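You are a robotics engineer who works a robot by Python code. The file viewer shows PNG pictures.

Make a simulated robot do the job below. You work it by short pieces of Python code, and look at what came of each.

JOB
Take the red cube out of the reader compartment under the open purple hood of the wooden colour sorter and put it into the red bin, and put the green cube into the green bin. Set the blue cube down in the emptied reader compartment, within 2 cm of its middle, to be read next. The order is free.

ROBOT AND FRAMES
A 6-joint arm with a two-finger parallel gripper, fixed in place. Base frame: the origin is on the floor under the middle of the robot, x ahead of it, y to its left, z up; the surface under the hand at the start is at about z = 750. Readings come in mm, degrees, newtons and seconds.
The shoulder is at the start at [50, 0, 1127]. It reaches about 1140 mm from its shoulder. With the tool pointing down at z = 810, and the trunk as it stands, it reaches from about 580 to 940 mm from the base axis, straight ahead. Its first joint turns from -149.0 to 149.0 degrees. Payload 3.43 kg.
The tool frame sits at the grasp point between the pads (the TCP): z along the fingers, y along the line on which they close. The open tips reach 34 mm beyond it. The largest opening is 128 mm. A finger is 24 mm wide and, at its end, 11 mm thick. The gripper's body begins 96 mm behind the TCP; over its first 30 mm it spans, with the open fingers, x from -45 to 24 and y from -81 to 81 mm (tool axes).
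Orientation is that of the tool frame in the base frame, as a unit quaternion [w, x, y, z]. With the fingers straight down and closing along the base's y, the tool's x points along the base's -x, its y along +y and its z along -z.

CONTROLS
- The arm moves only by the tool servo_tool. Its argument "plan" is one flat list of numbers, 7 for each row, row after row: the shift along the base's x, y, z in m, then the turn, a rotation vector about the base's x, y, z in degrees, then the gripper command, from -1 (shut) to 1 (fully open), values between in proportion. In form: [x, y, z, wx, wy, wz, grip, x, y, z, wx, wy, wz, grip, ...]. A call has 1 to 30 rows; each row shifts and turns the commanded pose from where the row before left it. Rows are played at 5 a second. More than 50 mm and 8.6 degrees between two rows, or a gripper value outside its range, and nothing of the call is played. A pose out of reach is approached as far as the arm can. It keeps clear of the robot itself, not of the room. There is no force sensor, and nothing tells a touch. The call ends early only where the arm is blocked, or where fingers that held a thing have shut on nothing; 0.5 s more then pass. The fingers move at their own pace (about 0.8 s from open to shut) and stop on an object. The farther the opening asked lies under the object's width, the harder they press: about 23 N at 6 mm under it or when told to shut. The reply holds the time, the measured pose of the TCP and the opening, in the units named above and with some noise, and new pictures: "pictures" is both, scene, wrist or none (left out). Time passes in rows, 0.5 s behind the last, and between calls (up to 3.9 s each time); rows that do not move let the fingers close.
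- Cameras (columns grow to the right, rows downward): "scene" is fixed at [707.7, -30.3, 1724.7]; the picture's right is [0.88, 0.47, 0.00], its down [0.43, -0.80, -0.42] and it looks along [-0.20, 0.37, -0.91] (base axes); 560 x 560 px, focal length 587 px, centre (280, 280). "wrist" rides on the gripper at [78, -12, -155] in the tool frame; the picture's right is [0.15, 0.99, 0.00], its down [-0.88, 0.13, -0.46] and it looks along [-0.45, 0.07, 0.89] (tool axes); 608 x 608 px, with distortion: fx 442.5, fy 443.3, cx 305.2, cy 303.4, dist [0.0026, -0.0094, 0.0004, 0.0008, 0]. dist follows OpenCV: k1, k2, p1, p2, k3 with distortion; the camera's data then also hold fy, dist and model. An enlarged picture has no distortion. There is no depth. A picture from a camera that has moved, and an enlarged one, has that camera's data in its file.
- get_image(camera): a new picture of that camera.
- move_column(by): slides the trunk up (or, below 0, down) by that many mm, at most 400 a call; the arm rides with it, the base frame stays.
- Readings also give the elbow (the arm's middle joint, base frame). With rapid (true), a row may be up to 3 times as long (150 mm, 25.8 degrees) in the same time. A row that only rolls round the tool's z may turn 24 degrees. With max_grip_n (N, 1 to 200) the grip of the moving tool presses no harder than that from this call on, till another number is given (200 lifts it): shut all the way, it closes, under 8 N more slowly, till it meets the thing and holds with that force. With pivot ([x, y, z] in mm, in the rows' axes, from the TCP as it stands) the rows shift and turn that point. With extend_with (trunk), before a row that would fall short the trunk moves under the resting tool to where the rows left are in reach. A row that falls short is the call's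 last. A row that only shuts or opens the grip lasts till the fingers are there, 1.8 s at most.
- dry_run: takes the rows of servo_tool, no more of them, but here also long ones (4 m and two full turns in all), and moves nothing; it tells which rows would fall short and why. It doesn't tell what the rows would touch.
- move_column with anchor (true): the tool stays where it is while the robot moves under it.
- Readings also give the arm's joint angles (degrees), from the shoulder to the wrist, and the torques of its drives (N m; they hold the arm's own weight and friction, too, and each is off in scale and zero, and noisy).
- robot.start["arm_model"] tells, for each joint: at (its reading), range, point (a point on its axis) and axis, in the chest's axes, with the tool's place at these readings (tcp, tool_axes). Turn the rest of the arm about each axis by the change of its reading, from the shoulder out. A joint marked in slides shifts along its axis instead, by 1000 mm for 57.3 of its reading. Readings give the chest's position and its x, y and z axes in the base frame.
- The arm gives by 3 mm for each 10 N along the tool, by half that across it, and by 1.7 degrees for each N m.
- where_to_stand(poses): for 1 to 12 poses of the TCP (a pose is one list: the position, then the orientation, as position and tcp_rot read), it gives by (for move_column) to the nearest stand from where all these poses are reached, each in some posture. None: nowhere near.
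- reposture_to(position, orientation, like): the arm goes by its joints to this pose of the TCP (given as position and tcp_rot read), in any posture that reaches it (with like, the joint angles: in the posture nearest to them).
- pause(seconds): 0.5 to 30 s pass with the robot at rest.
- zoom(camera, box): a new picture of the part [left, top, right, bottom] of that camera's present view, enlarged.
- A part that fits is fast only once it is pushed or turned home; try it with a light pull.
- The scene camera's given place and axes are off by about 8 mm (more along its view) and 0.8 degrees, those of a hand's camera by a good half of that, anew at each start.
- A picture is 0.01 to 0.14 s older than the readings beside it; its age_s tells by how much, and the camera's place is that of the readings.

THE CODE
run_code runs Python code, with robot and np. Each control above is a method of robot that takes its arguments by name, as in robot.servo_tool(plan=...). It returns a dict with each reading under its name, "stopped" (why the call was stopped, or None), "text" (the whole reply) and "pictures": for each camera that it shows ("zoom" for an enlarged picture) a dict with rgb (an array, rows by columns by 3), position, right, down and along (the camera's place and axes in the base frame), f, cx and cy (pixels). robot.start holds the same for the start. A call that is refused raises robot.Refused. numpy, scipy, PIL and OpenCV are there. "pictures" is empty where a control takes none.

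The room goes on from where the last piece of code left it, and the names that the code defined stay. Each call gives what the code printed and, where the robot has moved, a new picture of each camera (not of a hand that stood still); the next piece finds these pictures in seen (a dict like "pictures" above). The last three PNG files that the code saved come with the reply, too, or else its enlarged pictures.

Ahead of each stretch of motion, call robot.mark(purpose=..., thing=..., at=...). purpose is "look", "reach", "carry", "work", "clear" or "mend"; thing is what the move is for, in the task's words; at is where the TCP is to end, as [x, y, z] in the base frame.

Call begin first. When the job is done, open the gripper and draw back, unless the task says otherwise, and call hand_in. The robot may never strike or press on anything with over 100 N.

Request:
begin()

```text
The code runs in /workdir/runs/start0.
t: 0.0
position: [404.9, 432.5, 1045.3]
tcp_rot: [0.0, 0.0, 1.0, 0.001]
opening: 127.9
joint angles: [-50.6, 106.3, 0.0, 3.7, 0.0, -106.3, 50.6]
joint torques: [0.21, 15.28, 0.09, 9.08, -0.2, -0.1, 0.16]
elbow: [342.9, 358.1, 1260.8]
trunk travel left (down, up): [-602.0, 108.0]
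chest position: [-0.6, 0.6, 1127.2]
chest axes: [[1.0, 0.0004, 0.0001], [-0.0004, 1.0, 0.0], [-0.0001, 0.0, 1.0]]
at 0 s; pictures: scene, wrist
```

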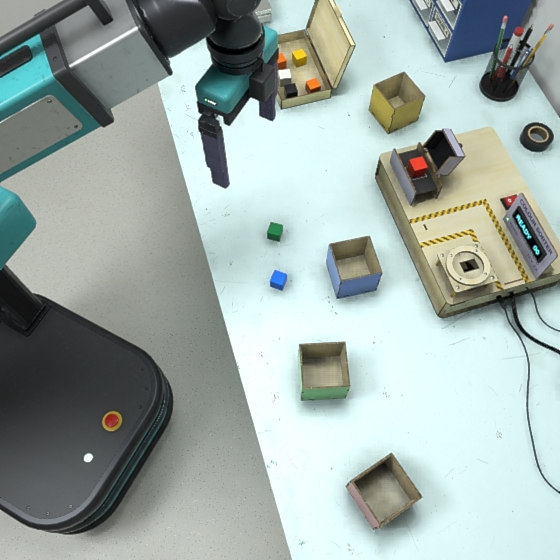

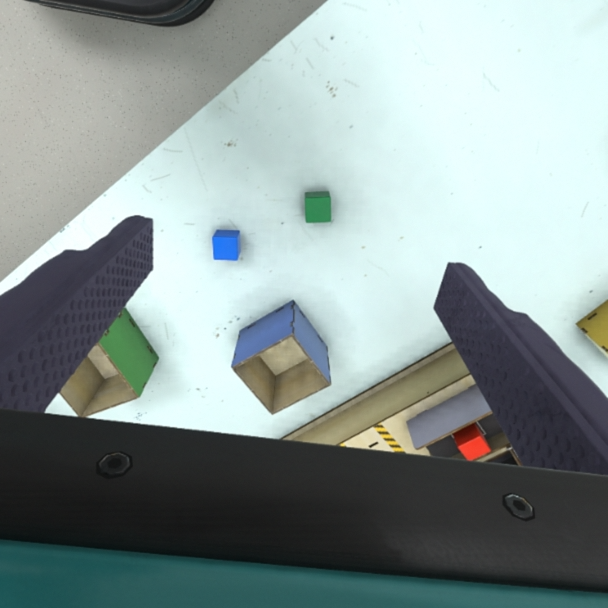

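```python
import json
from PIL import Image
s=robot.start
print({k:v for k,v in s.items() if k not in('pictures','text')})
for c,p in s['pictures'].items():
    print(c,{k:v for k,v in p.items() if k!='rgb'})
z1=robot.zoom(camera='scene',box=[375,115,475,215])
z2=robot.zoom(camera='wrist',box=[390,360,530,500])
z3=robot.zoom(camera='scene',box=[335,440,435,540])
for z in (z1,z2,z3):
    print(z['pictures']['zoom']['rgb'].shape,{k:v for k,v in z['pictures']['zoom'].items() if k!='rgb'})
```

```text
{'stopped': None, 't': 0.0, 'position': [404.9, 432.5, 1045.3], 'tcp_rot': [0.0, 0.0, 1.0, 0.001], 'opening': 127.9, 'joint angles': [-50.6, 106.3, 0.0, 3.7, 0.0, -106.3, 50.6], 'joint torques': [0.21, 15.28, 0.09, 9.08, -0.2, -0.1, 0.16], 'elbow': [342.9, 358.1, 1260.8], 'trunk travel left (down, up)': [-602.0, 108.0], 'chest position': [-0.6, 0.6, 1127.2], 'chest axes': [[1.0, 0.0004, 0.0001], [-0.0004, 1.0, 0.0], [-0.0001, 0.0, 1.0]], 'arm_model': {'at': [-50.63, 106.31, 0.0, 3.67, 0.0, -106.31, 50.6], 'range': [[-147.0, 147.0], [38.0, 138.0], [0.0, 0.0], [0.0, 22.0], [-164.0, 164.0], [-115.0, 115.0], [-172.0, 172.0]], 'point': [[50.1, 0.0, -129.9], [50.2, -0.1, 0.1], [293.7, 296.7, 112.5], [344.8, 359.0, 136.1], [344.8, 359.0, 136.1], [405.7, 433.2, 164.1], [405.7, 433.2, 99.1]], 'axis': [[-0.0001, 0.0, -1.0], [0.773, -0.6344, -0.0001], [0.0, 0.0, 0.0], [0.6089, 0.7419, 0.2808], [0.6089, 0.7419, 0.2808], [0.773, -0.6344, -0.0001], [-0.0001, 0.0, -1.0]], 'slides': [False, False, False, True, False, False, False], 'tcp': [405.7, 433.2, -81.9], 'tool_axes': [[-1.0, -0.0004, 0.0001], [-0.0004, 1.0, 0.0], [-0.0001, 0.0, -1.0]]}}
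scene {'position': array([ 707.7,  -30.3, 1724.7]), 'right': array([0.8815, 0.4721, 0.    ]), 'down': array([ 0.4277, -0.7986, -0.4235]), 'along': array([-0.1999,  0.3733, -0.9059]), 'f': 587.3, 'cx': 280.0, 'cy': 280.0, 'age_s': 0.081}
wrist {'position': array([ 327.2,  422.4, 1200.4]), 'right': array([-1.460e-01,  9.893e-01, -3.000e-04]), 'down': array([0.8802, 0.1301, 0.4563]), 'along': array([ 0.4514,  0.0664, -0.8898]), 'f': 442.5, 'cx': 305.2, 'cy': 303.4, 'fy': 443.3, 'dist': array([ 0.0026, -0.0094,  0.0004,  0.0008,  0.    ]), 'model': 'radial', 'age_s': 0.038}
(560, 560, 3) {'position': array([ 707.7,  -30.3, 1724.7]), 'right': array([0.8815, 0.4721, 0.    ]), 'down': array([ 0.4277, -0.7986, -0.4235]), 'along': array([-0.1999,  0.3733, -0.9059]), 'f': 3288.8, 'cx': -532.0, 'cy': 924.0, 'age_s': 0.081}
(608, 608, 3) {'position': array([ 327.2,  422.4, 1200.4]), 'right': array([-1.460e-01,  9.893e-01, -3.000e-04]), 'down': array([0.8802, 0.1301, 0.4563]), 'along': array([ 0.4514,  0.0664, -0.8898]), 'f': 1923.8, 'cx': -368.3, 'cy': -244.9, 'age_s': 0.038}
(560, 560, 3) {'position': array([ 707.7,  -30.3, 1724.7]), 'right': array([0.8815, 0.4721, 0.    ]), 'down': array([ 0.4277, -0.7986, -0.4235]), 'along': array([-0.1999,  0.3733, -0.9059]), 'f': 3288.8, 'cx': -308.0, 'cy': -896.0, 'age_s': 0.081}
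at 0 s; pictures: 002_zoom.png, 003_zoom.png, 004_zoom.png
```

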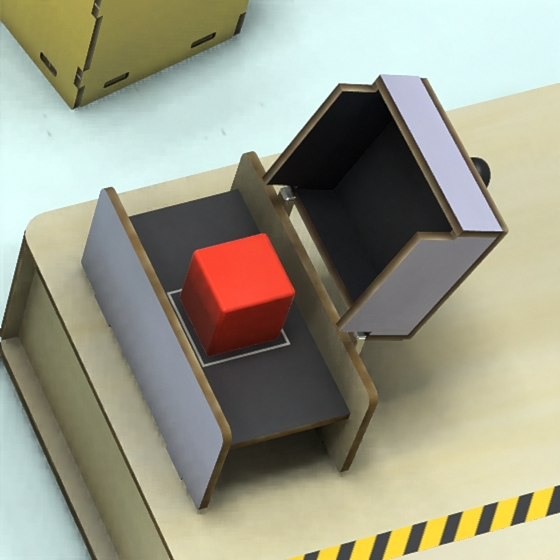

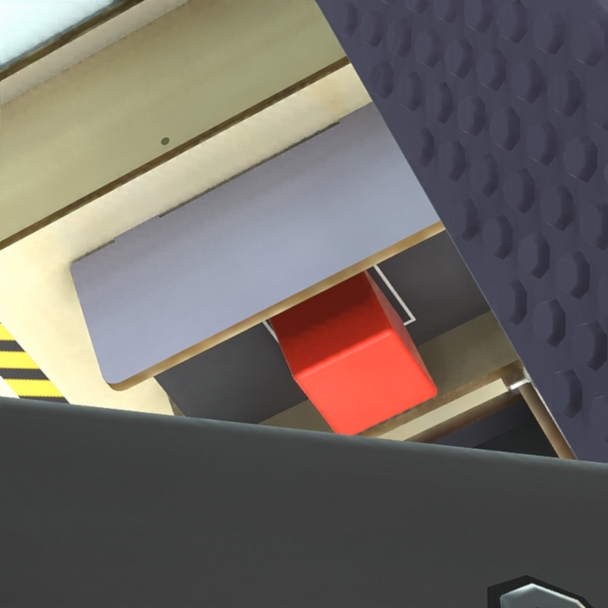

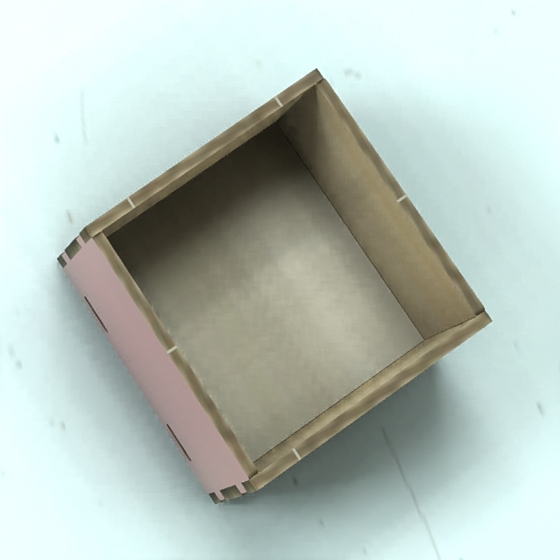

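```python
Z={}
Z['s_reader']=z1['pictures']['zoom'];Z['w_reader']=z2['pictures']['zoom'];Z['s_redbin']=z3['pictures']['zoom']
def zm(name,cam,box):
    Z[name]=robot.zoom(camera=cam,box=box)['pictures']['zoom']; return Z[name]
zm('s_cubes','scene',[235,210,325,300])
zm('w_cubes','wrist',[200,155,345,300])
zm('s_greenbin','scene',[275,322,375,422]);
```

```text
at 0 s; pictures: 005_zoom.png, 006_zoom.png, 007_zoom.png
```

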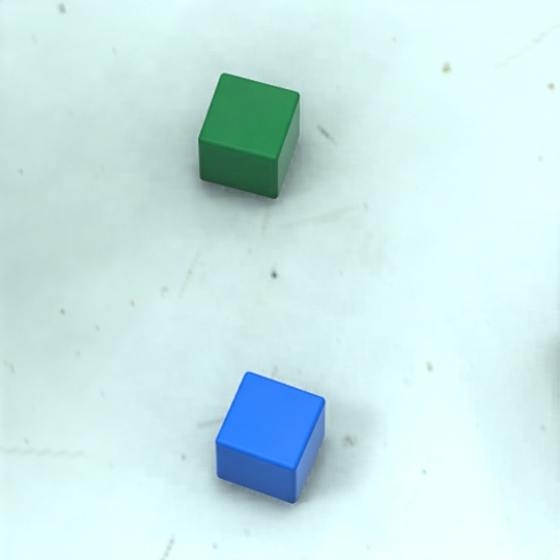

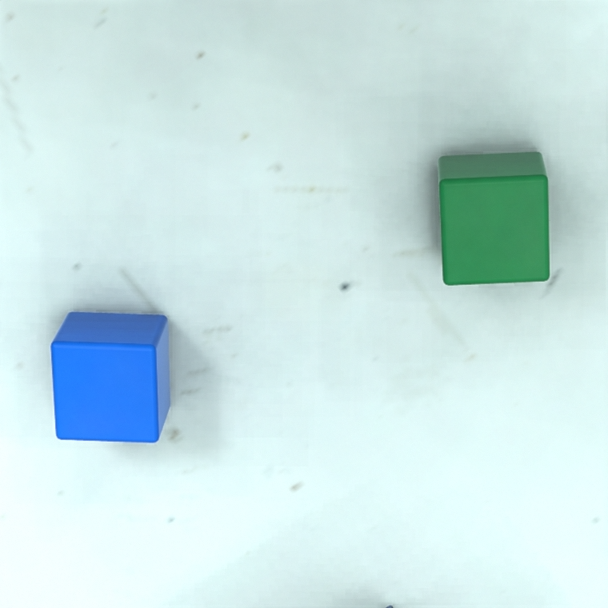

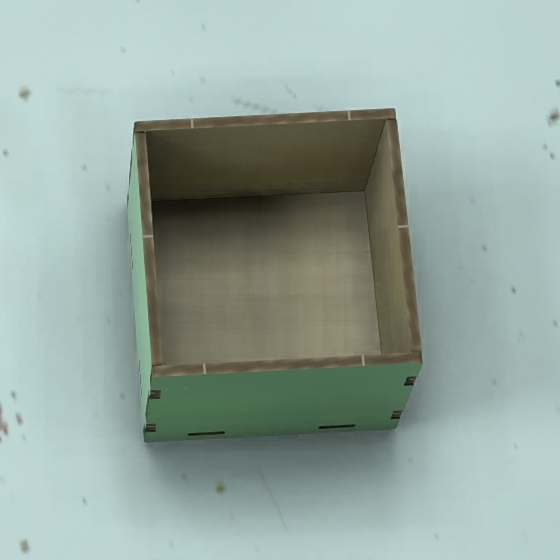

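```python
zm('s_bluebin','scene',[305,217,405,317])
zm('w_bluebin','wrist',[215,290,350,425])
zm('s_sorter','scene',[350,110,560,320]);
```

```text
at 0 s; pictures: 008_zoom.png, 009_zoom.png, 010_zoom.png
```

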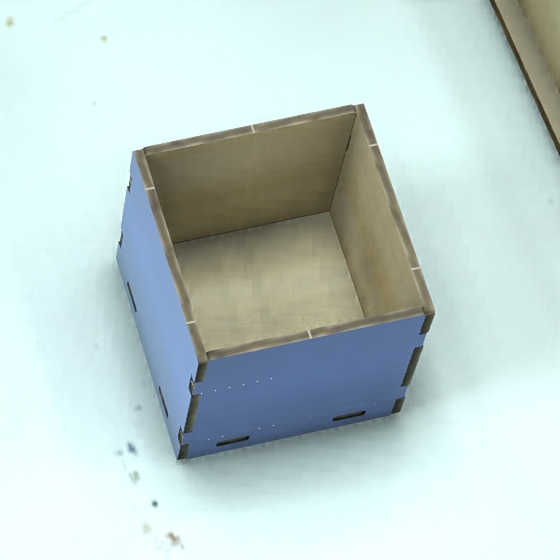

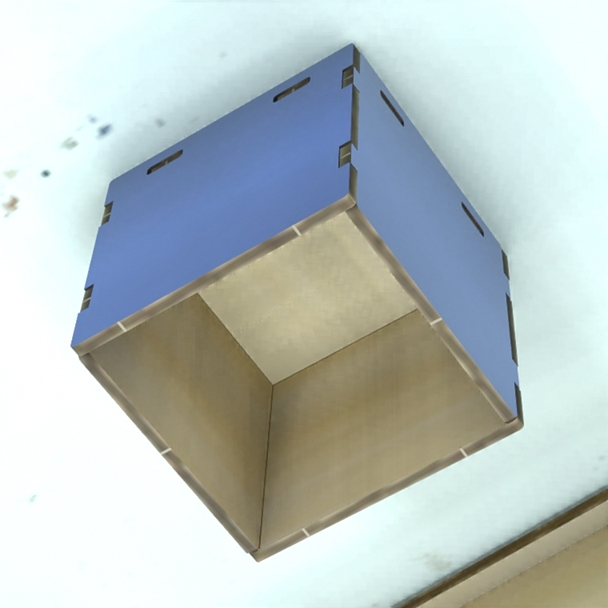

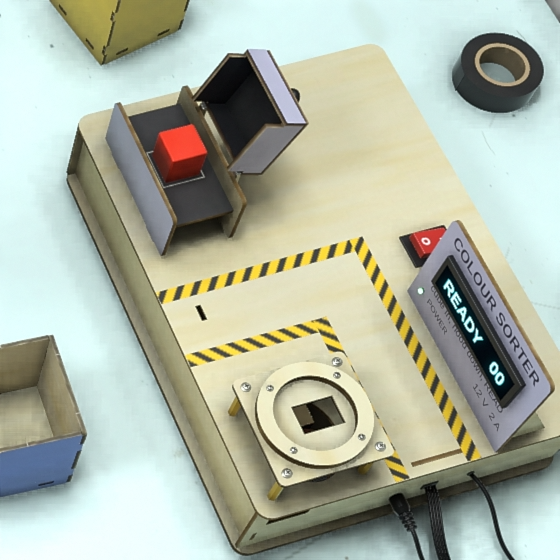

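```python
np.set_printoptions(precision=1,suppress=True,linewidth=150)
def ray(p,u,v):
    d=np.array(p['along'])+np.array(p['right'])*(u-p['cx'])/p['f']+np.array(p['down'])*(v-p['cy'])/p.get('fy',p['f'])
    return np.array(p['position'],float),d/np.linalg.norm(d)
def onz(p,u,v,z):
    o,d=ray(p,u,v);return o+d*(z-o[2])/d[2]
def tri(*obs):
    A=np.zeros((3,3));b=np.zeros(3);R=[]
    for p,u,v in obs:
        o,d=ray(p,u,v);M=np.eye(3)-np.outer(d,d);A+=M;b+=M@o;R.append((M,o))
    x=np.linalg.solve(A,b);return x,np.array([np.linalg.norm(M@(x-o)) for M,o in R])
def proj(p,X):
    r=np.array(X,float)-p['position'];z=r@p['along']
    return np.array([p['cx']+p['f']*(r@p['right'])/z,p['cy']+p.get('fy',p['f'])*(r@p['down'])/z])
pairs={
'spot':('s_cubes',274,274,'w_cubes',345,287),
'spot2':('s_cubes',350,440,'w_cubes',174,434),
'spot3':('s_cubes',429,367,'w_cubes',296,487),
'spot4':('s_bluebin',154,503,'w_bluebin',46,174),
'g1':('s_cubes',221,72,'w_cubes',548,175),
'g2':('s_cubes',300,92,'w_cubes',550,281),
'g3':('s_cubes',278,159,'w_cubes',444,285),
'g4':('s_cubes',198,139,'w_cubes',440,179),
'b1':('s_cubes',246,371,'w_cubes',156,345),
'b2':('s_cubes',326,397,'w_cubes',159,442),
'b3':('s_cubes',296,469,'w_cubes',56,439),
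'b4':('s_cubes',215,442,'w_cubes',51,342),
'bb1':('s_bluebin',133,151,'w_bluebin',352,194),
'bb2':('s_bluebin',364,103,'w_bluebin',523,427),
'bb3':('s_bluebin',435,313,'w_bluebin',258,562),
'bb4':('s_bluebin',197,362,'w_bluebin',71,347),
'r1':('s_reader',194,250,'w_reader',396,327),
'r2':('s_reader',267,232,'w_reader',438,393),
'r4':('s_reader',220,313,'w_reader',296,377),
'wallbase':('s_reader',198,509,'w_reader',71,263),
}
for k,(a,u,v,b,u2,v2) in pairs.items():
    x,e=tri((Z[a],u,v),(Z[b],u2,v2));print(k,x,e)
```

```text
spot [466.  418.2 749.9] [0.5 0.5]
spot2 [511.5 379.5 750.5] [0.1 0.1]
spot3 [521.3 412.1 750.6] [0.4 0.4]
spot4 [600.9 368.  752.4] [0. 0.]
g1 [425.3 461.  772.9] [0.9 0.9]
g2 [449.8 465.7 773.7] [0.9 0.9]
g3 [454.7 441.6 774.1] [0.3 0.3]
g4 [430.2 436.9 773. ] [0.5 0.5]
b1 [479.6 375.4 773.7] [0.3 0.3]
b2 [504.1 378.3 774.9] [0.1 0.1]
b3 [507.  353.5 775.4] [0.3 0.3]
b4 [482.5 350.7 774.3] [0. 0.]
bb1 [551.6 442.7 824.4] [0.9 0.9]
bb2 [607.8 490.9 826. ] [0.4 0.4]
bb3 [657.  434.4 826.2] [0.4 0.4]
bb4 [600.5 385.3 826.3] [0.2 0.2]
r1 [611.1 637.6 872.9] [0.9 0.9]
r2 [628.8 653.9 873.5] [0.4 0.4]
r4 [627.8 618.8 874. ] [1.3 1.3]
wallbase [646.2 582.4 822.9] [0.3 0.3]
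at 0 s; pictures: none, as the robot has not moved
```

```python
S=Z['s_reader'];W=Z['w_reader']
print('hinge',tri((S,288,195),(W,518,381)))
print('sq corner',tri((S,205,365),(W,265,322)))
for n,(u,v) in dict(sq1=(168,293),sq2=(204,366),sq3=(289,343),f1=(131,218),f2=(240,190),f3=(350,415),f4=(232,444)).items():
    print(n,onz(S,u,v,848.5))
print('sq4 w',onz(W,415,321,848.5))
# near wall top line: intersection of two planes
def plane(p,a,b):
    o,d1=ray(p,*a);_,d2=ray(p,*b);n=np.cross(d1,d2);return o,n/np.linalg.norm(n)
o,n=plane(W,(125,383),(440,222))
for uv in ((106,190),(222,435)):
    oo,d=ray(S,*uv);print('wall top outer',oo+d*((o-oo)@n)/(d@n))
print('far wall base',onz(S,345,471,823), 'near', onz(S,198,509,823),onz(S,82,265,823))
for nm,pts in (('s_greenbin',[(134,122),(395,108),(423,363),(151,377)]),('s_redbin',[(317,68),(492,320),(256,491),(85,229)])):
    P=np.array([onz(Z[nm],u,v,826) for u,v in pts]);print(nm,P,P.mean(0),[np.linalg.norm(P[i]-P[i-1]) for i in range(4)])
    d=P[1]-P[0];print(np.degrees(np.arctan2(d[1],d[0])))
print(onz(Z['s_greenbin'],144,442,750),onz(Z['s_greenbin'],397,429,750),onz(Z['s_redbin'],57,260,750),onz(Z['s_redbin'],217,503,750))
```

```text
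hinge (array([628.6, 675.8, 866.9]), array([0.4, 0.4]))
sq corner (array([629.6, 616.4, 853.2]), array([3.4, 3.4]))
sq1 [607.5 635.9 848.5]
sq2 [628.7 615.2 848.5]
sq3 [649.3 636.3 848.5]
f1 [585.1 657.7 848.5]
f2 [612.2 685.  848.5]
f3 [676.7 619.8 848.5]
f4 [648.  592.  848.5]
sq4 w [630.3 658.7 848.5]
wall top outer [576.6 647.7 869.3]
wall top outer [645.5 578.2 870.3]
far wall base [682.4 617.8 823. ] near [646.1 582.  823. ] [574.8 652.2 823. ]
s_greenbin [[589.7 254.6 826. ]
 [653.9 293.8 826. ]
 [692.9 230.  826. ]
 [628.  190.8 826. ]] [641.1 242.3 826. ] [np.float64(74.43013539307182), np.float64(75.24118181137304), np.float64(74.73701453719568), np.float64(75.78047507380009)]
31.394816901485214
s_redbin [[788.8 169.4 826. ]
 [853.7 132.8 826. ]
 [816.8  67.  826. ]
 [752.  103.6 826. ]] [802.8 118.2 826. ] [np.float64(75.48281055940133), np.float64(74.52910625818797), np.float64(75.46248603166136), np.float64(74.4282769284077)]
-29.42147556536384
[628.5 191.  750. ] [693.3 230.2 750. ] [752.3 103.7 750. ] [817.9  67.5 750. ]
at 0 s; pictures: none, as the robot has not moved
```

```python
zm('s_grip','scene',[150,20,330,200])
zm('w_f1','wrist',[0,190,240,430])
zm('w_f2','wrist',[368,240,608,480]);
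C=np.array([628.7,636.4,848.5]);ua=np.array([.7046,-.7096,0]);uc=np.array([.7096,.7046,0])
def onplane(p,u,v,o2,n):
    o,d=ray(p,u,v);return o+d*((o2-o)@n)/(d@n)
for a,pts in ((32,[(338,329),(420,235),(460,236),(507,232),(410,338)]),(-32,[(265,181),(342,85),(380,75),(427,78)])):
    for uv in pts:
        X=onplane(S,*uv,C+a*ua,ua);print(a,uv,'across',round((X-C)@uc,1),'z',round(X[2],1))
```

```text
32 (338, 329) across 16.2 z 879.0
32 (420, 235) across 31.9 z 920.5
32 (460, 236) across 46.7 z 914.4
32 (507, 232) across 63.5 z 910.0
32 (410, 338) across 45.0 z 862.5
-32 (265, 181) across 20.1 z 871.5
-32 (342, 85) across 35.9 z 912.9
-32 (380, 75) across 48.6 z 913.3
-32 (427, 78) across 66.5 z 905.6
at 0 s; pictures: 011_zoom.png, 012_zoom.png, 013_zoom.png
```

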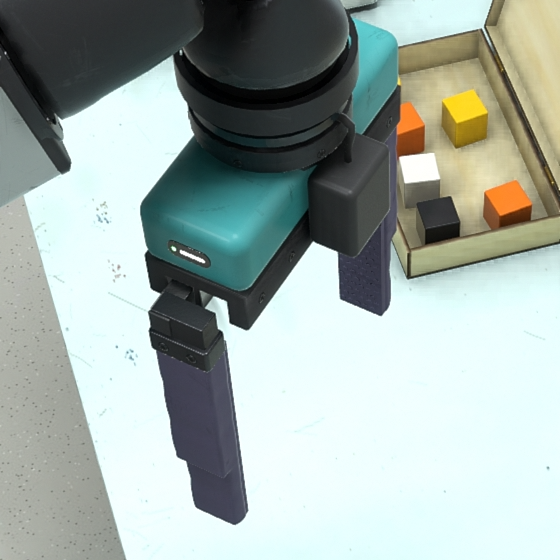

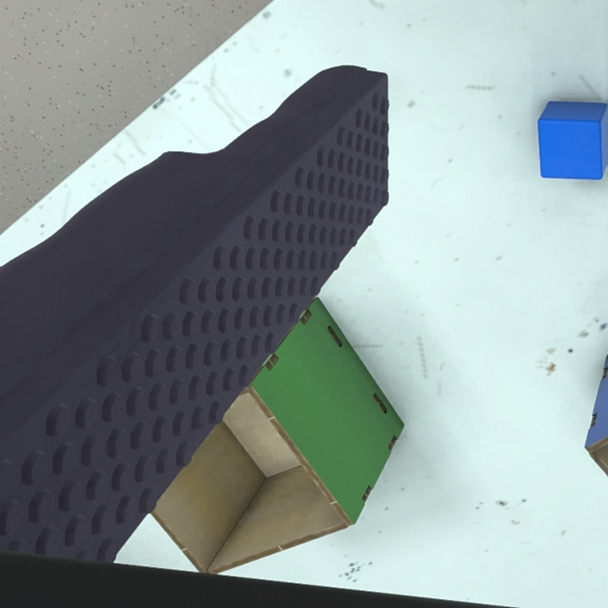

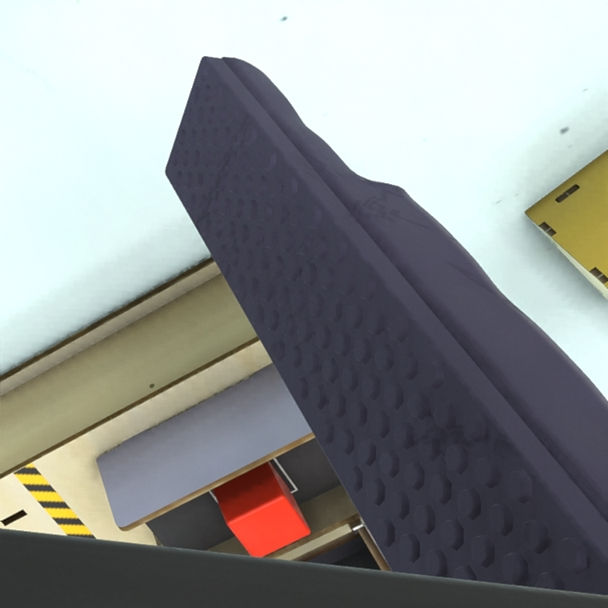

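```python
tcp=np.array(s['position'])
for nm,pts in (('w_f1',[(387,73),(365,68),(340,66),(310,80),(270,115),(215,152),(168,152),(120,180),(60,222),(0,267),(0,432)]),('w_f2',[(205,57),(235,58),(262,72),(305,125),(360,175),(402,187),(450,235),(505,295),(560,340),(607,400),(607,545)])):
    for uv in pts:
        X=onplane(Z[nm],*uv,tcp+[-12,0,0],np.array([1.,0,0]));print(nm,uv,X-tcp)
print(onplane(Z['w_f1'],388,203,tcp+[12,0,0],np.array([1.,0,0]))-tcp,onplane(Z['w_f2'],166,173,tcp+[12,0,0],np.array([1.,0,0]))-tcp)
from scipy.spatial.transform import Rotation as Rot
R0=Rot.from_quat([0,1,0,0])
def quat(yaw):
    q=(Rot.from_euler('z',yaw,degrees=True)*R0).as_quat();return [q[3],q[0],q[1],q[2]]
poses=[[440,451.3,788]+quat(11),[641,242,820]+quat(31),[628.4,636.3,887]+quat(44.8),[628.4,636.3,980]+quat(44.8),[802.8,118.2,820]+quat(-29),[802.8,118.2,920]+quat(-29),[493.3,364.5,788]+quat(6.7)]
print(robot.where_to_stand(poses=[[float(x) for x in p] for p in poses])['text'])
```

```text
w_f1 (387, 73) [-12.  -69.4 -37.9]
w_f1 (365, 68) [-12.  -73.6 -38.9]
w_f1 (340, 66) [-12.  -77.7 -38.1]
w_f1 (310, 80) [-12.  -79.5 -28.7]
w_f1 (270, 115) [-12.  -78.9 -10.4]
w_f1 (215, 152) [-12.  -79.9   6.4]
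w_f1 (168, 152) [-12.  -85.3   8.5]
w_f1 (120, 180) [-12.  -86.3  19.4]
w_f1 (60, 222) [-12.  -86.4  33. ]
w_f1 (0, 267) [-12.  -86.1  45.1]
w_f1 (0, 432) [-12.  -69.4  73.2]
w_f2 (205, 57) [-12.   66.4 -34.9]
w_f2 (235, 58) [-12.   72.7 -36.7]
w_f2 (262, 72) [-12.   75.9 -31.1]
w_f2 (305, 125) [-12.   75.3  -8.7]
w_f2 (360, 175) [-12.   77.4   8. ]
w_f2 (402, 187) [-12.   82.9  10.2]
w_f2 (450, 235) [-12.   83.4  23.8]
w_f2 (505, 295) [-12.   83.2  38.4]
w_f2 (560, 340) [-12.   85.   47.4]
w_f2 (607, 400) [-12.   83.7  58.6]
w_f2 (607, 545) [-12.   69.1  81.3]
[ 12.  -68.7 -35.5] [ 12.   65.9 -34.5]
by: None
at 0 s; pictures: scene, wrist
```

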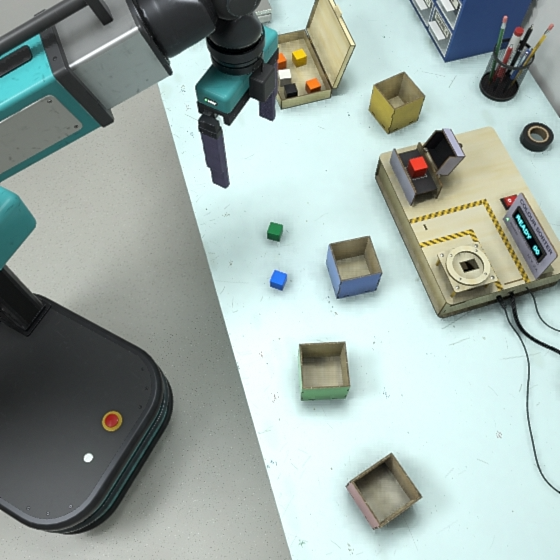

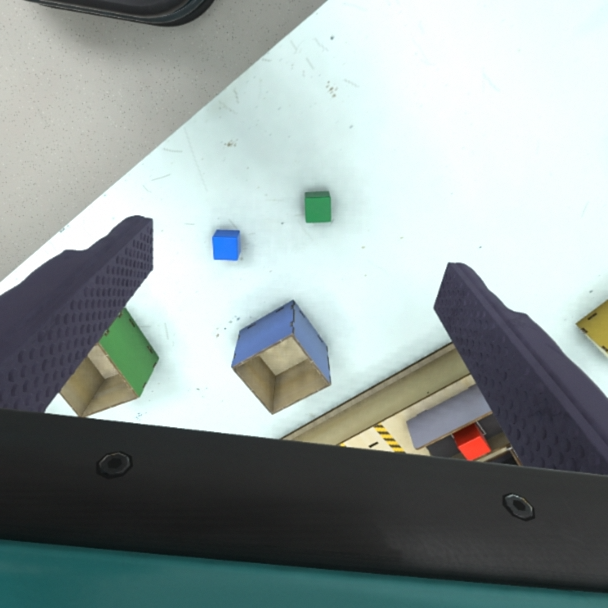

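```python
for p in poses:
    p=[float(x) for x in p]
    print(p[:3],robot.where_to_stand(poses=[p])['text'])
for p,yaw in zip(poses,[11,31,44.8,44.8,-29,-29,6.7]):
    d=(np.array(p[:3])-tcp)/1000
    print(p[:3],robot.dry_run(plan=[float(x) for x in [*d,0,0,yaw,1]])['text'])
```

```text
[440.0, 451.3, 788.0] by: 0.0
[641.0, 242.0, 820.0] by: 0.0
[628.4, 636.3, 887.0] by: None
[628.4, 636.3, 980.0] by: None
[802.8, 118.2, 820.0] by: 0.0
[802.8, 118.2, 920.0] by: 0.0
[493.3, 364.5, 788.0] by: 0.0
[440, 451.3, 788] every row is in reach
[641, 242, 820] every row is in reach
[628.4, 636.3, 887] every row is in reach
[628.4, 636.3, 980] every row is in reach
[802.8, 118.2, 820] every row is in reach
[802.8, 118.2, 920] every row is in reach
[493.3, 364.5, 788] every row is in reach
at 0 s; pictures: scene, wrist
```

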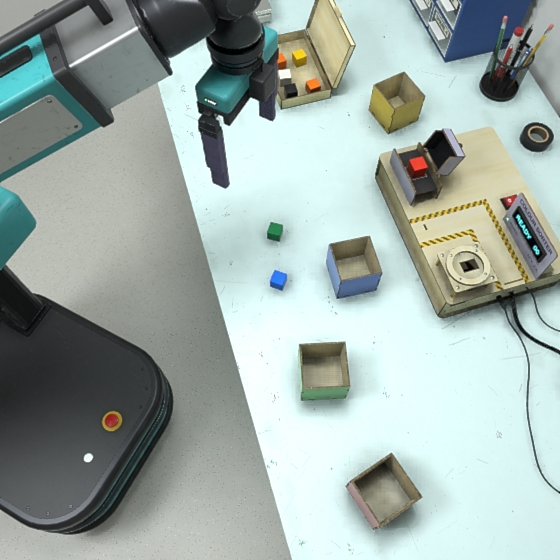

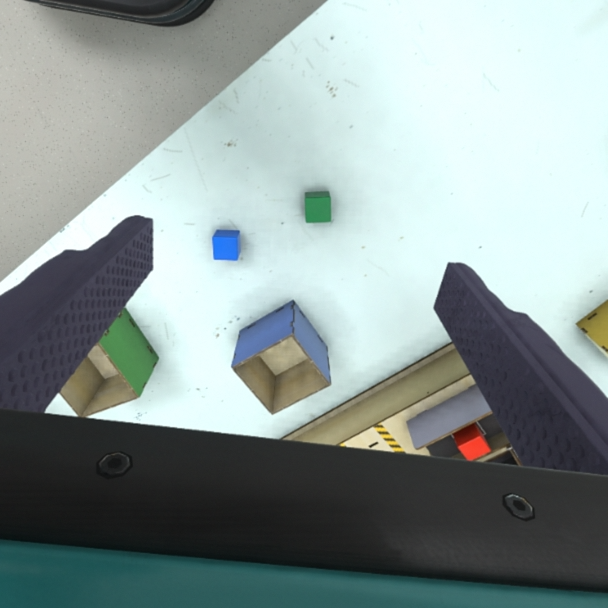

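```python
cur=dict(p=np.array(s['position'],float),yaw=0.0,op=128.0)
def G(op): return float(np.clip(op/64-1,-1,1))
def path(wps,yaw=None,op=None,step=36,blend=45,yr=(0,1),gr=(0,1),minrows=3):
    """smooth rows through waypoints (corners rounded), easing in and out"""
    P=[cur['p']]+[np.array(w,float) for w in wps]
    bl=blend if hasattr(blend,'__len__') else [blend]*len(P)
    pts=[P[0]]
    for i in range(1,len(P)-1):
        a=P[i-1]-P[i];b=P[i+1]-P[i];la=np.linalg.norm(a);lb=np.linalg.norm(b)
        A=P[i]+a/la*min(bl[i-1],la*(.9 if i==1 else .5));B=P[i]+b/lb*min(bl[i-1],lb*(.9 if i==len(P)-2 else .5))
        pts+=[(1-t)**2*A+2*t*(1-t)*P[i]+t*t*B for t in np.linspace(0,1,20)]
    pts=np.array(pts+[P[-1]]);L=np.r_[0,np.cumsum(np.linalg.norm(np.diff(pts,axis=0),axis=1))]
    yaw=cur['yaw'] if yaw is None else yaw;op=cur['op'] if op is None else op
    for n in range(minrows,31):
        k=np.arange(n)+.5;v=np.minimum(1,np.minimum(k,n-k)/2.5);f=np.r_[0,np.cumsum(v)]/v.sum()
        Q=np.stack([np.interp(f*L[-1],L,pts[:,j]) for j in range(3)],1)
        Y=cur['yaw']+(yaw-cur['yaw'])*np.clip((f-yr[0])/(yr[1]-yr[0]),0,1)
        O=cur['op']+(op-cur['op'])*np.clip((f-gr[0])/(gr[1]-gr[0]),0,1)
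        if np.linalg.norm(np.diff(Q,axis=0),axis=1).max()<=step and np.abs(np.diff(Y)).max()<=8: break
    else: raise ValueError('too long')
    return Q,Y,O
def rows(Q,Y,O):
    return [float(x) for i in range(1,len(Q)) for x in [*((Q[i]-Q[i-1])/1000),0,0,Y[i]-Y[i-1],G(O[i])]]
def yawof(r):
    w,x,y,z=r['tcp_rot'];return (Rot.from_quat([x,y,z,w])*R0.inv()).as_rotvec(degrees=True)
def play(QYO,then=None,**kw):
    Q,Y,O=QYO;pl=rows(Q,Y,O)
    if then is not None: pl+=[0,0,0,0,0,0,G(then)]
    r=robot.servo_tool(plan=pl,**kw)
    cur.update(p=Q[-1].copy(),yaw=Y[-1],op=O[-1] if then is None else then)
    print('stopped',r['stopped'],'t',r['t'],'pos',r['position'],'cmd',cur['p'],'rot',yawof(r),'open',r['opening'],'chest',r['chest position'],'tq',r['joint torques'])
    return r
robot.mark(purpose='reach',thing='green cube',at=[440,451.3,789])
r=play(path([[440,451.3,900],[440,451.3,845]],yaw=11,op=56,yr=(0,.8),gr=(0,.7)))
r_g=r
```

```text
stopped None t 2.3 pos [441.1, 452.5, 845.0] cmd [440.  451.3 845. ] rot [-0.2  0.1 10.9] open 55.5 chest [-0.6, 0.5, 1127.2] tq [0.35, 16.12, 0.17, -1.74, -0.21, -0.01, 0.08]
at 2 s; pictures: scene, wrist
```

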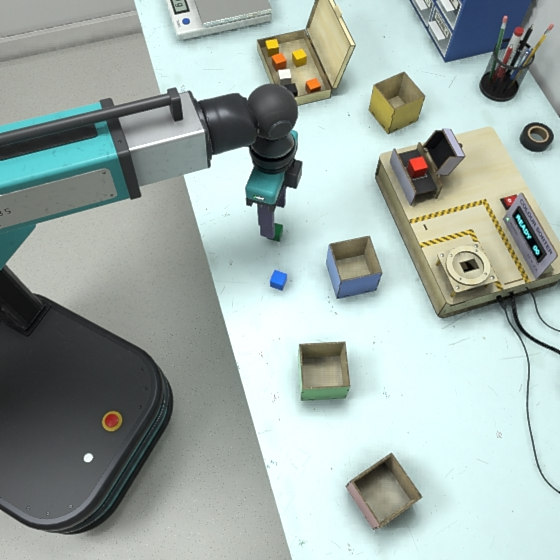

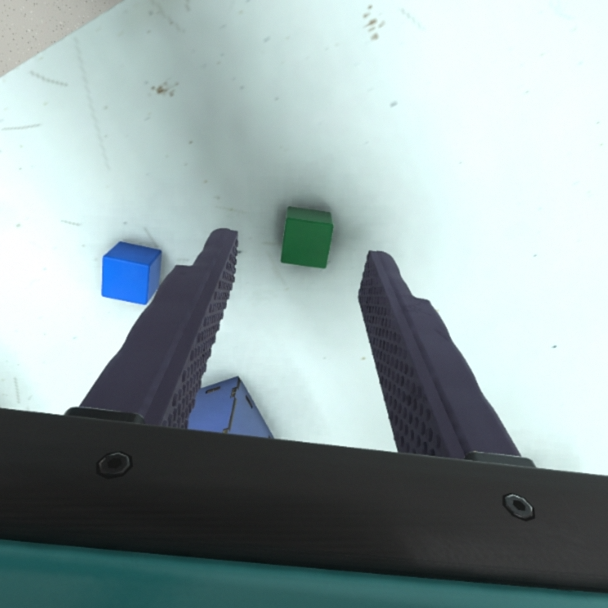

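```python
zm('w2_g','wrist',[205,150,405,350])
zm('w2_b','wrist',[70,210,190,330])
zm('s2_g','scene',[230,175,320,265]);
print(Z['w2_g']['position'])
```

```text
[366.6 427.5 999.8]
at 2 s; pictures: 033_zoom.png, 034_zoom.png, 035_zoom.png
```

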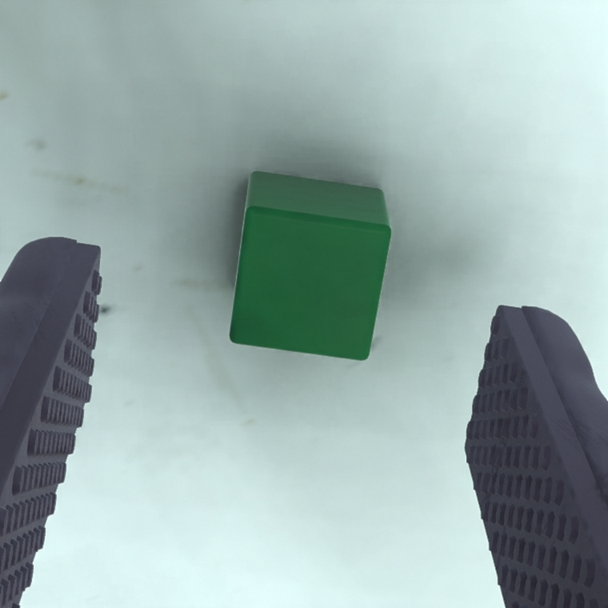

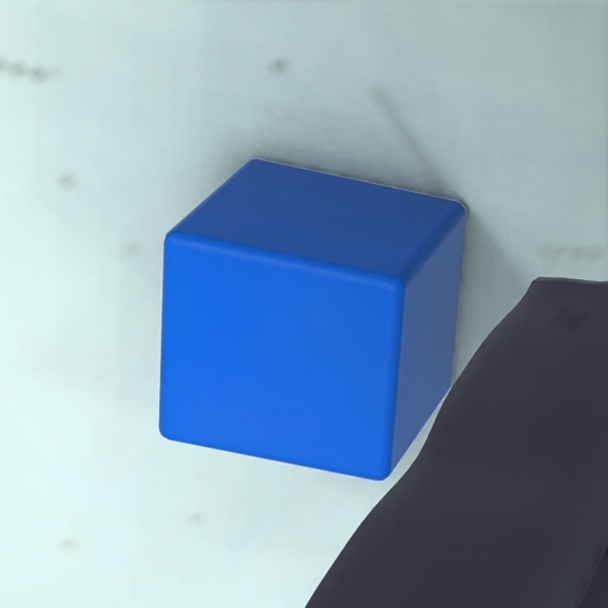

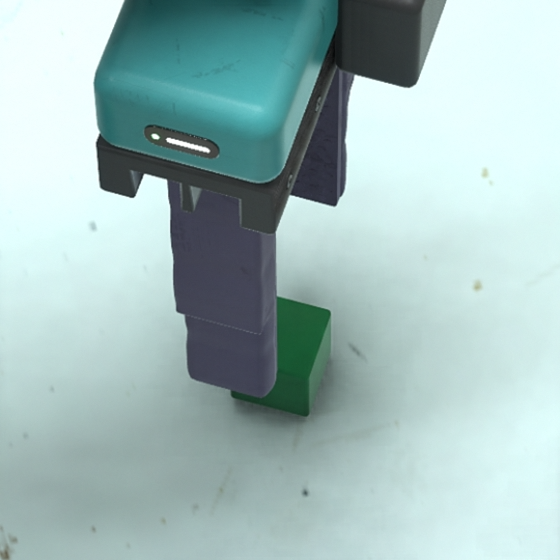

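```python
def sq(p,pts,z):
    P=np.array([onz(p,u,v,z) for u,v in pts]);e=[P[i]-P[i-1] for i in range(4)]
    a=np.degrees(np.angle(sum(np.exp(4j*np.arctan2(d[1],d[0])) for d in e)))/4
    print('centre',P.mean(0),'sides',np.array([np.linalg.norm(d) for d in e]),'yaw',round(a,1));return P.mean(0)
sq(Z['w2_g'],[(246,206),(392,226),(369,361),(229,342)],774.5)
sq(Z['w2_b'],[(165,231),(405,278),(389,483),(158,437)],774.5)
print(tri((Z['w2_g'],105,310),(Z['w_cubes'],345,287)))
print(tri((Z['w2_b'],278,66),(Z['w_cubes'],77,266)))
print(tri((Z['w2_b'],158,437),(Z['w_cubes'],56,439)),tri((Z['w2_b'],158,437),(Z['s_cubes'],296,469)))
print(tri((Z['w2_g'],369,361),(Z['s_cubes'],300,92)))
Rz=Rot.from_euler('z',10.9,degrees=True)
for uv in((101,246),(499,305),(466,440)):
    print(Rz.inv().apply(onz(Z['w2_g'],*uv,811)-r['position']))
for uv in((189,378),(264,397)):
    print('scene',Rz.inv().apply(onz(Z['s2_g'],*uv,813)-r['position']))
```

```text
centre [441.7 453.5 774.5] sides [25.2 25.3 25.4 25.5] yaw 11.4
centre [496.  365.1 774.5] sides [25.4 25.5 25.7 25.7] yaw 6.4
(array([462.2, 419.6, 763.7]), array([1., 1.]))
(array([469.9, 353.3, 755. ]), array([1., 1.]))
(array([505. , 355.2, 781.4]), array([1.1, 1.1])) (array([508. , 353.9, 776.8]), array([0.8, 0.8]))
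(array([450.3, 466.6, 774.6]), array([2.2, 2.2]))
[-13.4 -31.8 -34. ]
[-13.2  27.4 -34. ]
[  9.4  27.  -34. ]
scene [-15.1 -45.1 -32. ]
scene [  7.3 -44.6 -32. ]
at 2 s; pictures: none, as the robot has not moved
```

```python
from scipy.optimize import least_squares
def corr(p,c):
    Rc=np.stack([p['right'],p['down'],p['along']],1);q=dict(p)
    q['position']=np.array(p['position'])+Rc@c[:3];R2=Rc@Rot.from_rotvec(c[3:],degrees=True).as_matrix()
    q['right'],q['down'],q['along']=R2.T;return q
tracks={k:[(a,u,v),(b,u2,v2)] for k,(a,u,v,b,u2,v2) in pairs.items()}
tracks['hinge']=[('s_reader',288,195),('w_reader',518,381)]
for k,o in dict(g4=('w2_g',246,206),g1=('w2_g',392,226),g2=('w2_g',369,361),g3=('w2_g',229,342),b4=('w2_b',165,231),b1=('w2_b',405,278),b2=('w2_b',389,483),b3=('w2_b',158,437)).items(): tracks[k].append(o)
tracks['spot5']=[('w2_b',278,66),('w_cubes',77,266)]
def toolpose(r):
    w,x,y,z=r['tcp_rot'];return np.array(r['position']),Rot.from_quat([x,y,z,w]),r['opening']
tips=[('w_f1',387,73,s,1,-1),('w_f1',388,203,s,-1,-1),('w_f2',205,57,s,1,1),('w_f2',166,173,s,-1,1),('w2_g',101,246,r_g,1,-1),('w2_g',499,305,r_g,1,1),('w2_g',466,440,r_g,-1,1)]
known=[('s2_g',189,378,r_g,[11,-37.5,32.5]),('s2_g',264,397,r_g,[-11,-37.5,32.5]),('s_grip',196,507,s,[11,-73.7,32.5]),('s_grip',236,524,s,[-11,-73.7,32.5])]
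def BA():
    global cs,cw,PT
    names=list(tracks);X0=np.array([tri(*[(Z[a],u,v) for a,u,v in tracks[k]])[0] for k in names])
    def res(x):
        c={n:corr(p,x[:6] if n[0]=='s' else x[6:12]) for n,p in Z.items()};X=x[14:].reshape(-1,3);e=[]
        def add(a,u,v,P,sg):
            d=np.linalg.norm(P-c[a]['position']);e.extend((proj(c[a],P)-[u,v])/c[a]['f']*d/sg)
        for k,P in zip(names,X):
            for a,u,v in tracks[k]: add(a,u,v,P,.6)
        zs=np.array([P[2] for k,P in zip(names,X) if k.startswith('spot')]);e.extend((zs-zs.mean())/.5);e.append((zs.mean()-750)/4)
        for pre in('bb','gb','rb'):
            zs=np.array([P[2] for k,P in zip(names,X) if k.startswith(pre)])
            if len(zs): e.extend((zs-zs.mean())/.5)
        for a,u,v,r,sx,sy in tips:
            t,R,op=toolpose(r);add(a,u,v,t+R.apply([sx*x[12],sy*(op/2+x[13]),34]),.4)
        for a,u,v,r,q in known:
            t,R,op=toolpose(r);add(a,u,v,t+R.apply(q),1.2)
        e.extend(x[:6]/[6,6,10,.6,.6,.6]);e.extend(x[6:12]/[3,3,6,.4,.4,.4]);e+= [(x[12]-11.7)/.5,(x[13]-1)/1]
        return np.array(e)
    o=least_squares(res,np.r_[np.zeros(12),12,1,X0.ravel()])
    cs,cw=o.x[:6],o.x[6:12];PT=dict(zip(names,o.x[14:].reshape(-1,3)))
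    print('rms',np.sqrt(np.mean(o.fun**2)),np.round(o.x[:14],2).tolist())
BA()
def K(n): return corr(Z[n],cs if n[0]=='s' else cw)
for k,v in PT.items(): print(k,v)
print(np.mean([PT['g%d'%i] for i in(1,2,3,4)],0),np.mean([PT['b%d'%i] for i in(1,2,3,4)],0),(PT['r2']+PT['r4'])/2)
```

```text
rms 0.5570396405697057 [0.97, -0.41, 7.21, 0.2, 0.19, 0.25, -0.79, -0.29, 6.74, -0.26, 0.61, -0.04, 11.63, 0.88]
spot [468.2 423.2 751.5]
spot2 [513.3 385.1 751.5]
spot3 [523.1 417.4 751.5]
spot4 [602.3 373.9 751.6]
g1 [428.1 465.2 775.2]
g2 [452.2 470.1 775.3]
g3 [457.  446.  775.7]
g4 [432.8 441.2 775.5]
b1 [481.6 380.9 774.7]
b2 [505.9 383.8 775.5]
b3 [508.8 359.3 775.7]
b4 [484.5 356.5 775.2]
bb1 [553.  447.3 824.6]
bb2 [609.3 495.6 824.8]
bb3 [658.2 439.5 824.7]
bb4 [601.7 390.7 824.8]
r1 [613.4 642.2 870.8]
r2 [631.2 658.6 871.3]
r4 [630.  623.3 872. ]
wallbase [648.1 587.1 821.2]
hinge [631.1 680.7 864.6]
spot5 [472.9 358.  751.5]
[442.5 455.6 775.4] [495.2 370.1 775.3] [630.6 641.  871.6]
at 2 s; pictures: none, as the robot has not moved
```

```python
cur['p']+=[.7,1.2,0]
robot.mark(purpose='reach',thing='green cube',at=[442.5,455.6,790.5])
r=play(path([[442.5,455.6,790.5]],yaw=11.3,step=22),then=0)
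```

```text
stopped None t 4.4 pos [441.5, 455.8, 790.1] cmd [442.5 455.6 790.5] rot [ 0.   0.1 11.4] open 24.0 chest [-0.6, 0.5, 1127.2] tq [0.11, 16.23, -0.14, -4.01, -0.22, -0.11, 0.18]
at 4 s; pictures: scene, wrist
```

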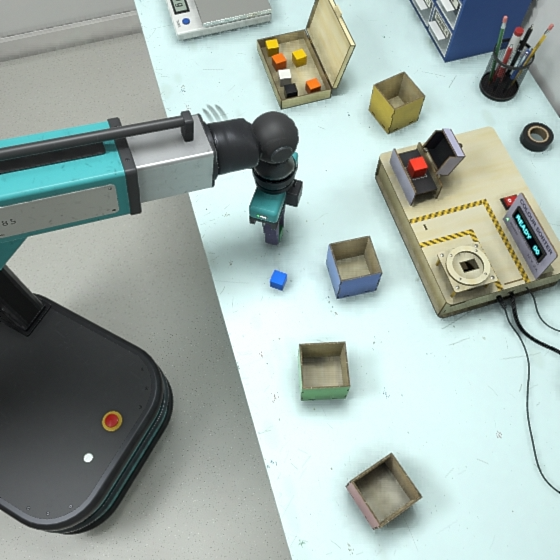

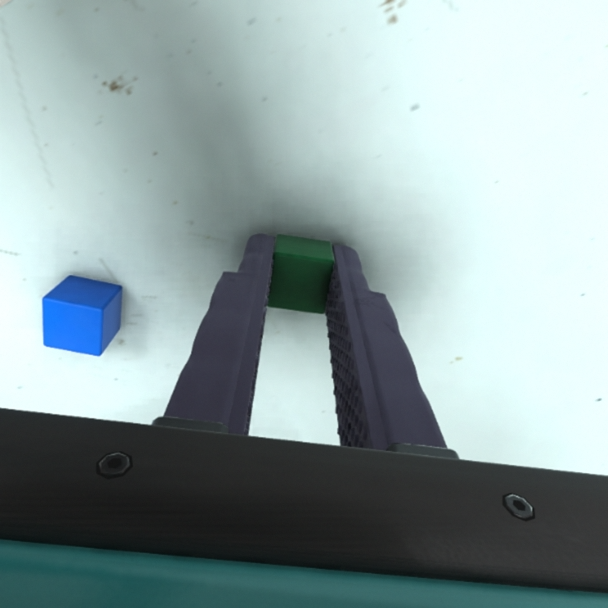

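```python
zm('w3_b','wrist',[25,255,145,375])
gb=sq(K('s_greenbin'),[(134,122),(395,108),(423,363),(151,377)],824.7)
rb=sq(K('s_redbin'),[(317,68),(492,320),(256,491),(85,229)],824.7)
robot.mark(purpose='carry',thing='green cube into the green bin',at=[float(gb[0]),float(gb[1]),799])
r=play(path([[442.5,455.6,905],[gb[0],gb[1],915],[gb[0],gb[1],880]],yaw=31.3,blend=[70,30],yr=(.15,.9)))
r_gb=r
zm('w4_gb','wrist',[170,140,430,400]);
```

```text
centre [641.5 248.1 824.7] sides [74.2 74.9 74.5 75.4] yaw 31.0
centre [801.8 123.6 824.7] sides [75.1 74.2 75.1 74. ] yaw -29.7
stopped None t 7.6 pos [643.2, 246.2, 879.5] cmd [641.5 248.1 880. ] rot [ 0.1  0.1 31.2] open 24.0 chest [-0.5, 0.6, 1127.2] tq [-0.42, 16.97, 0.18, 0.33, -0.25, 0.0, 0.18]
at 8 s; pictures: scene, wrist, 038_zoom.png, 040_zoom.png
```

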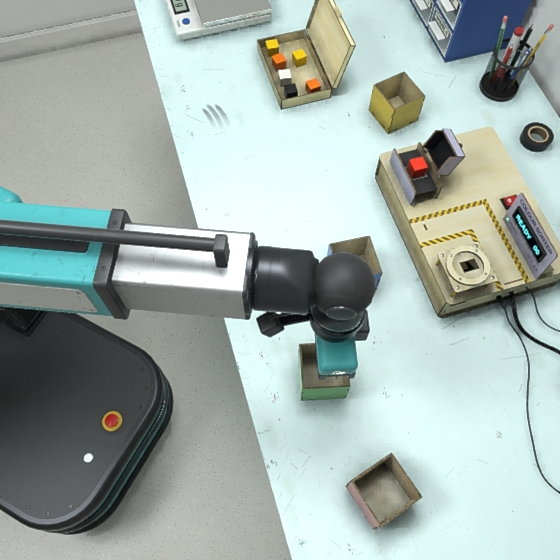

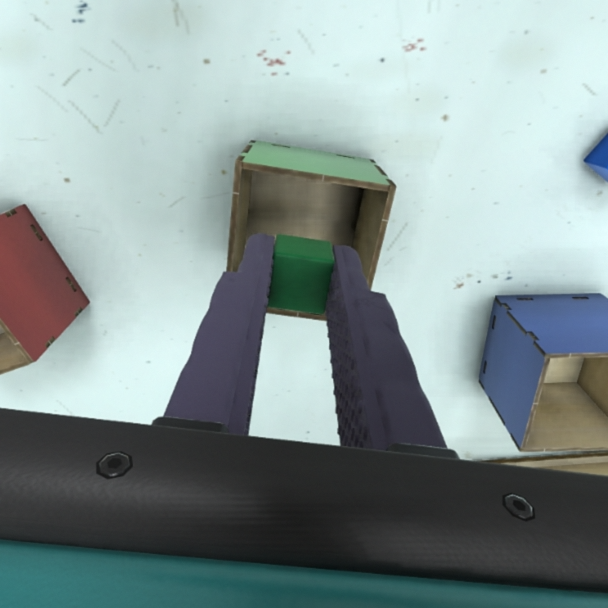

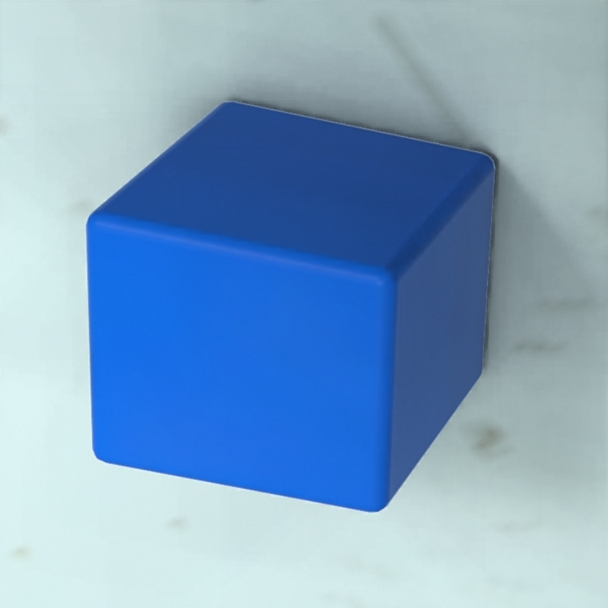

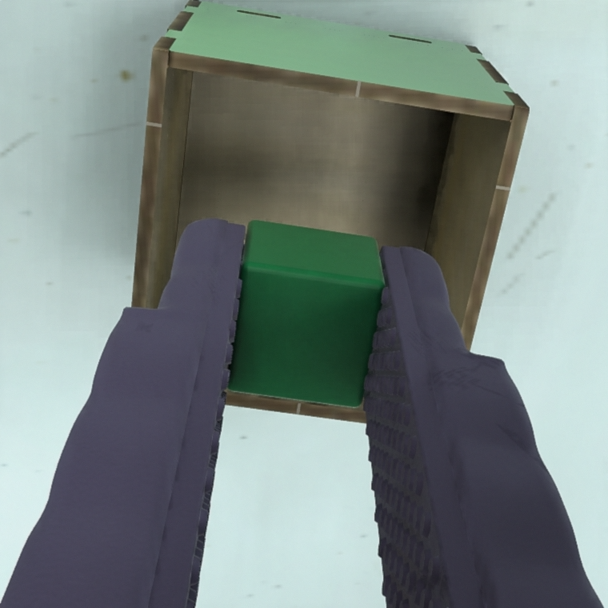

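```python
p=K('w4_gb');t,R,_=toolpose(r)
print(Z['w4_gb']['position'],t+R.apply([78,-12,-155]))
for n,uv in dict(o1=(153,48),o2=(529,107),i1=(168,67),i2=(511,121),lo=(132,305),li=(145,305),ro=(471,350),far=(298,415),fari=(299,403)).items():
    print(n,R.inv().apply(onz(p,*uv,824.7)-t))
print(tri((p,153,48),(K('s_greenbin'),151,377)),tri((p,529,107),(K('s_greenbin'),134,122)))
# floor height from the inner floor edges
for z in (752,756,760,764):
    a=R.inv().apply(onz(p,183,180,z)-t);b=R.inv().apply(onz(p,433,215,z)-t);print(z,a,b,b[1]-a[1])
for uv in ((125,308),(503,361),(90,400),(535,450)):
    print(R.inv().apply(onplane(p,*uv,t+R.apply([12,0,0]),R.apply([1,0,0]))-t))
q=K('s_greenbin');c=onz(q,385,120,824.7)
for z in(752,756,760):print(z,proj(q,[c[0],c[1],z]))
print(robot.get_image(camera='wrist')['text'])
```

```text
[ 580.7  197.6 1034.2] [ 583.1  195.3 1034.6]
o1 [ 37.9 -32.9  54.8]
o2 [37.9 40.3 55. ]
i1 [ 34.8 -29.8  54.8]
i2 [34.7 37.5 54.9]
lo [-15.5 -33.   54.7]
li [-15.  -30.3  54.7]
ro [-15.1  40.8  54.9]
far [-36.7   5.8  54.8]
fari [-33.7   5.6  54.8]
(array([628.2, 198.1, 821.2]), array([0.4, 0.4])) (array([589.8, 262.1, 820.7]), array([0.2, 0.2]))
752 [ -9.1 -30.5 127.4] [ -8.6  39.  127.6] 69.4761653833061
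756 [ -7.9 -30.2 123.4] [ -7.4  38.3 123.6] 68.46949306255578
760 [ -6.7 -29.9 119.4] [ -6.2  37.6 119.6] 67.46282074180547
764 [ -5.4 -29.6 115.4] [ -4.9  36.9 115.6] 66.45614842105518
[ 12.  -26.7  -7.7]
[12.  30.5 -8.1]
[ 12.  -26.5 -36.2]
[ 12.   30.3 -34.1]
752 [361.5 198.3]
756 [362.7 194.3]
760 [363.9 190.2]
taken
at 8 s; pictures: none, as the robot has not moved
```

```python
robot.mark(purpose='carry',thing='green cube into the green bin',at=[641.0,249.0,799.5])
r=play(path([[641.0,249.0,799.5]],yaw=31.2,step=22),then=30)
```

```text
stopped None t 9.6 pos [639.9, 249.4, 800.1] cmd [641.  249.  799.5] rot [ 0.1  0.1 31.2] open 30.2 chest [-0.5, 0.5, 1127.2] tq [-0.07, 17.38, -0.03, -3.47, -0.25, -0.15, 0.17]
at 10 s; pictures: scene, wrist
```

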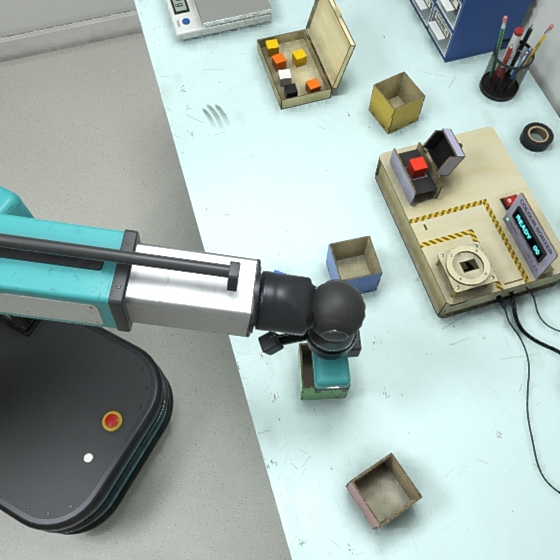

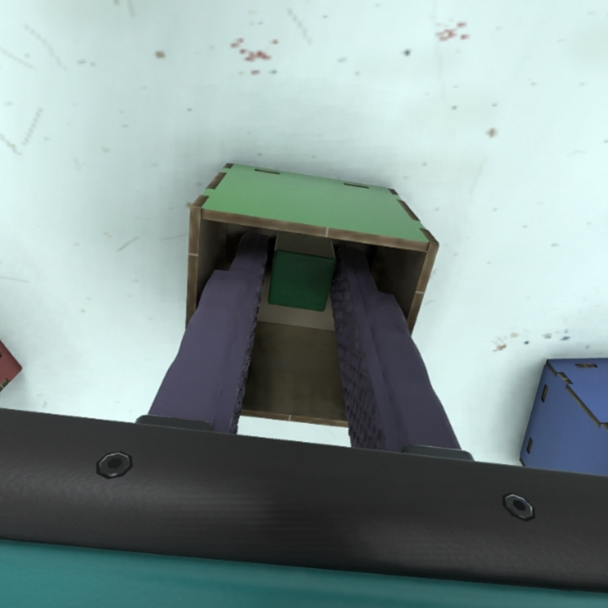

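```python
robot.mark(purpose='clear',thing='green cube in the green bin',at=[641,249,885])
r=play(path([[641,249,885]],step=30))
if not r['stopped']:
    robot.mark(purpose='reach',thing='red cube in the reader compartment',at=[630.6,641,887])
    r=play(path([[639,320,965],[630.6,641,975],[630.6,641,940]],yaw=44,op=50,blend=[60,35],step=42,yr=(.1,.8),gr=(.15,.6)))
    r_r=r
    zm('w5_r','wrist',[170,130,440,400]);
```

```text
stopped None t 11.1 pos [639.9, 248.1, 886.8] cmd [641. 249. 885.] rot [ 0.1  0.1 31.2] open 30.2 chest [-0.5, 0.6, 1127.2] tq [-0.41, 16.92, 0.06, 0.55, -0.2, -0.17, 0.18]
stopped None t 14.1 pos [628.4, 639.8, 939.5] cmd [630.6 641.  940. ] rot [ 0.1 -0.2 43.9] open 51.0 chest [-0.5, 0.6, 1127.2] tq [-0.03, 22.96, 0.28, 2.17, -0.14, 0.01, 0.14]
at 14 s; pictures: scene, wrist, 047_zoom.png
```

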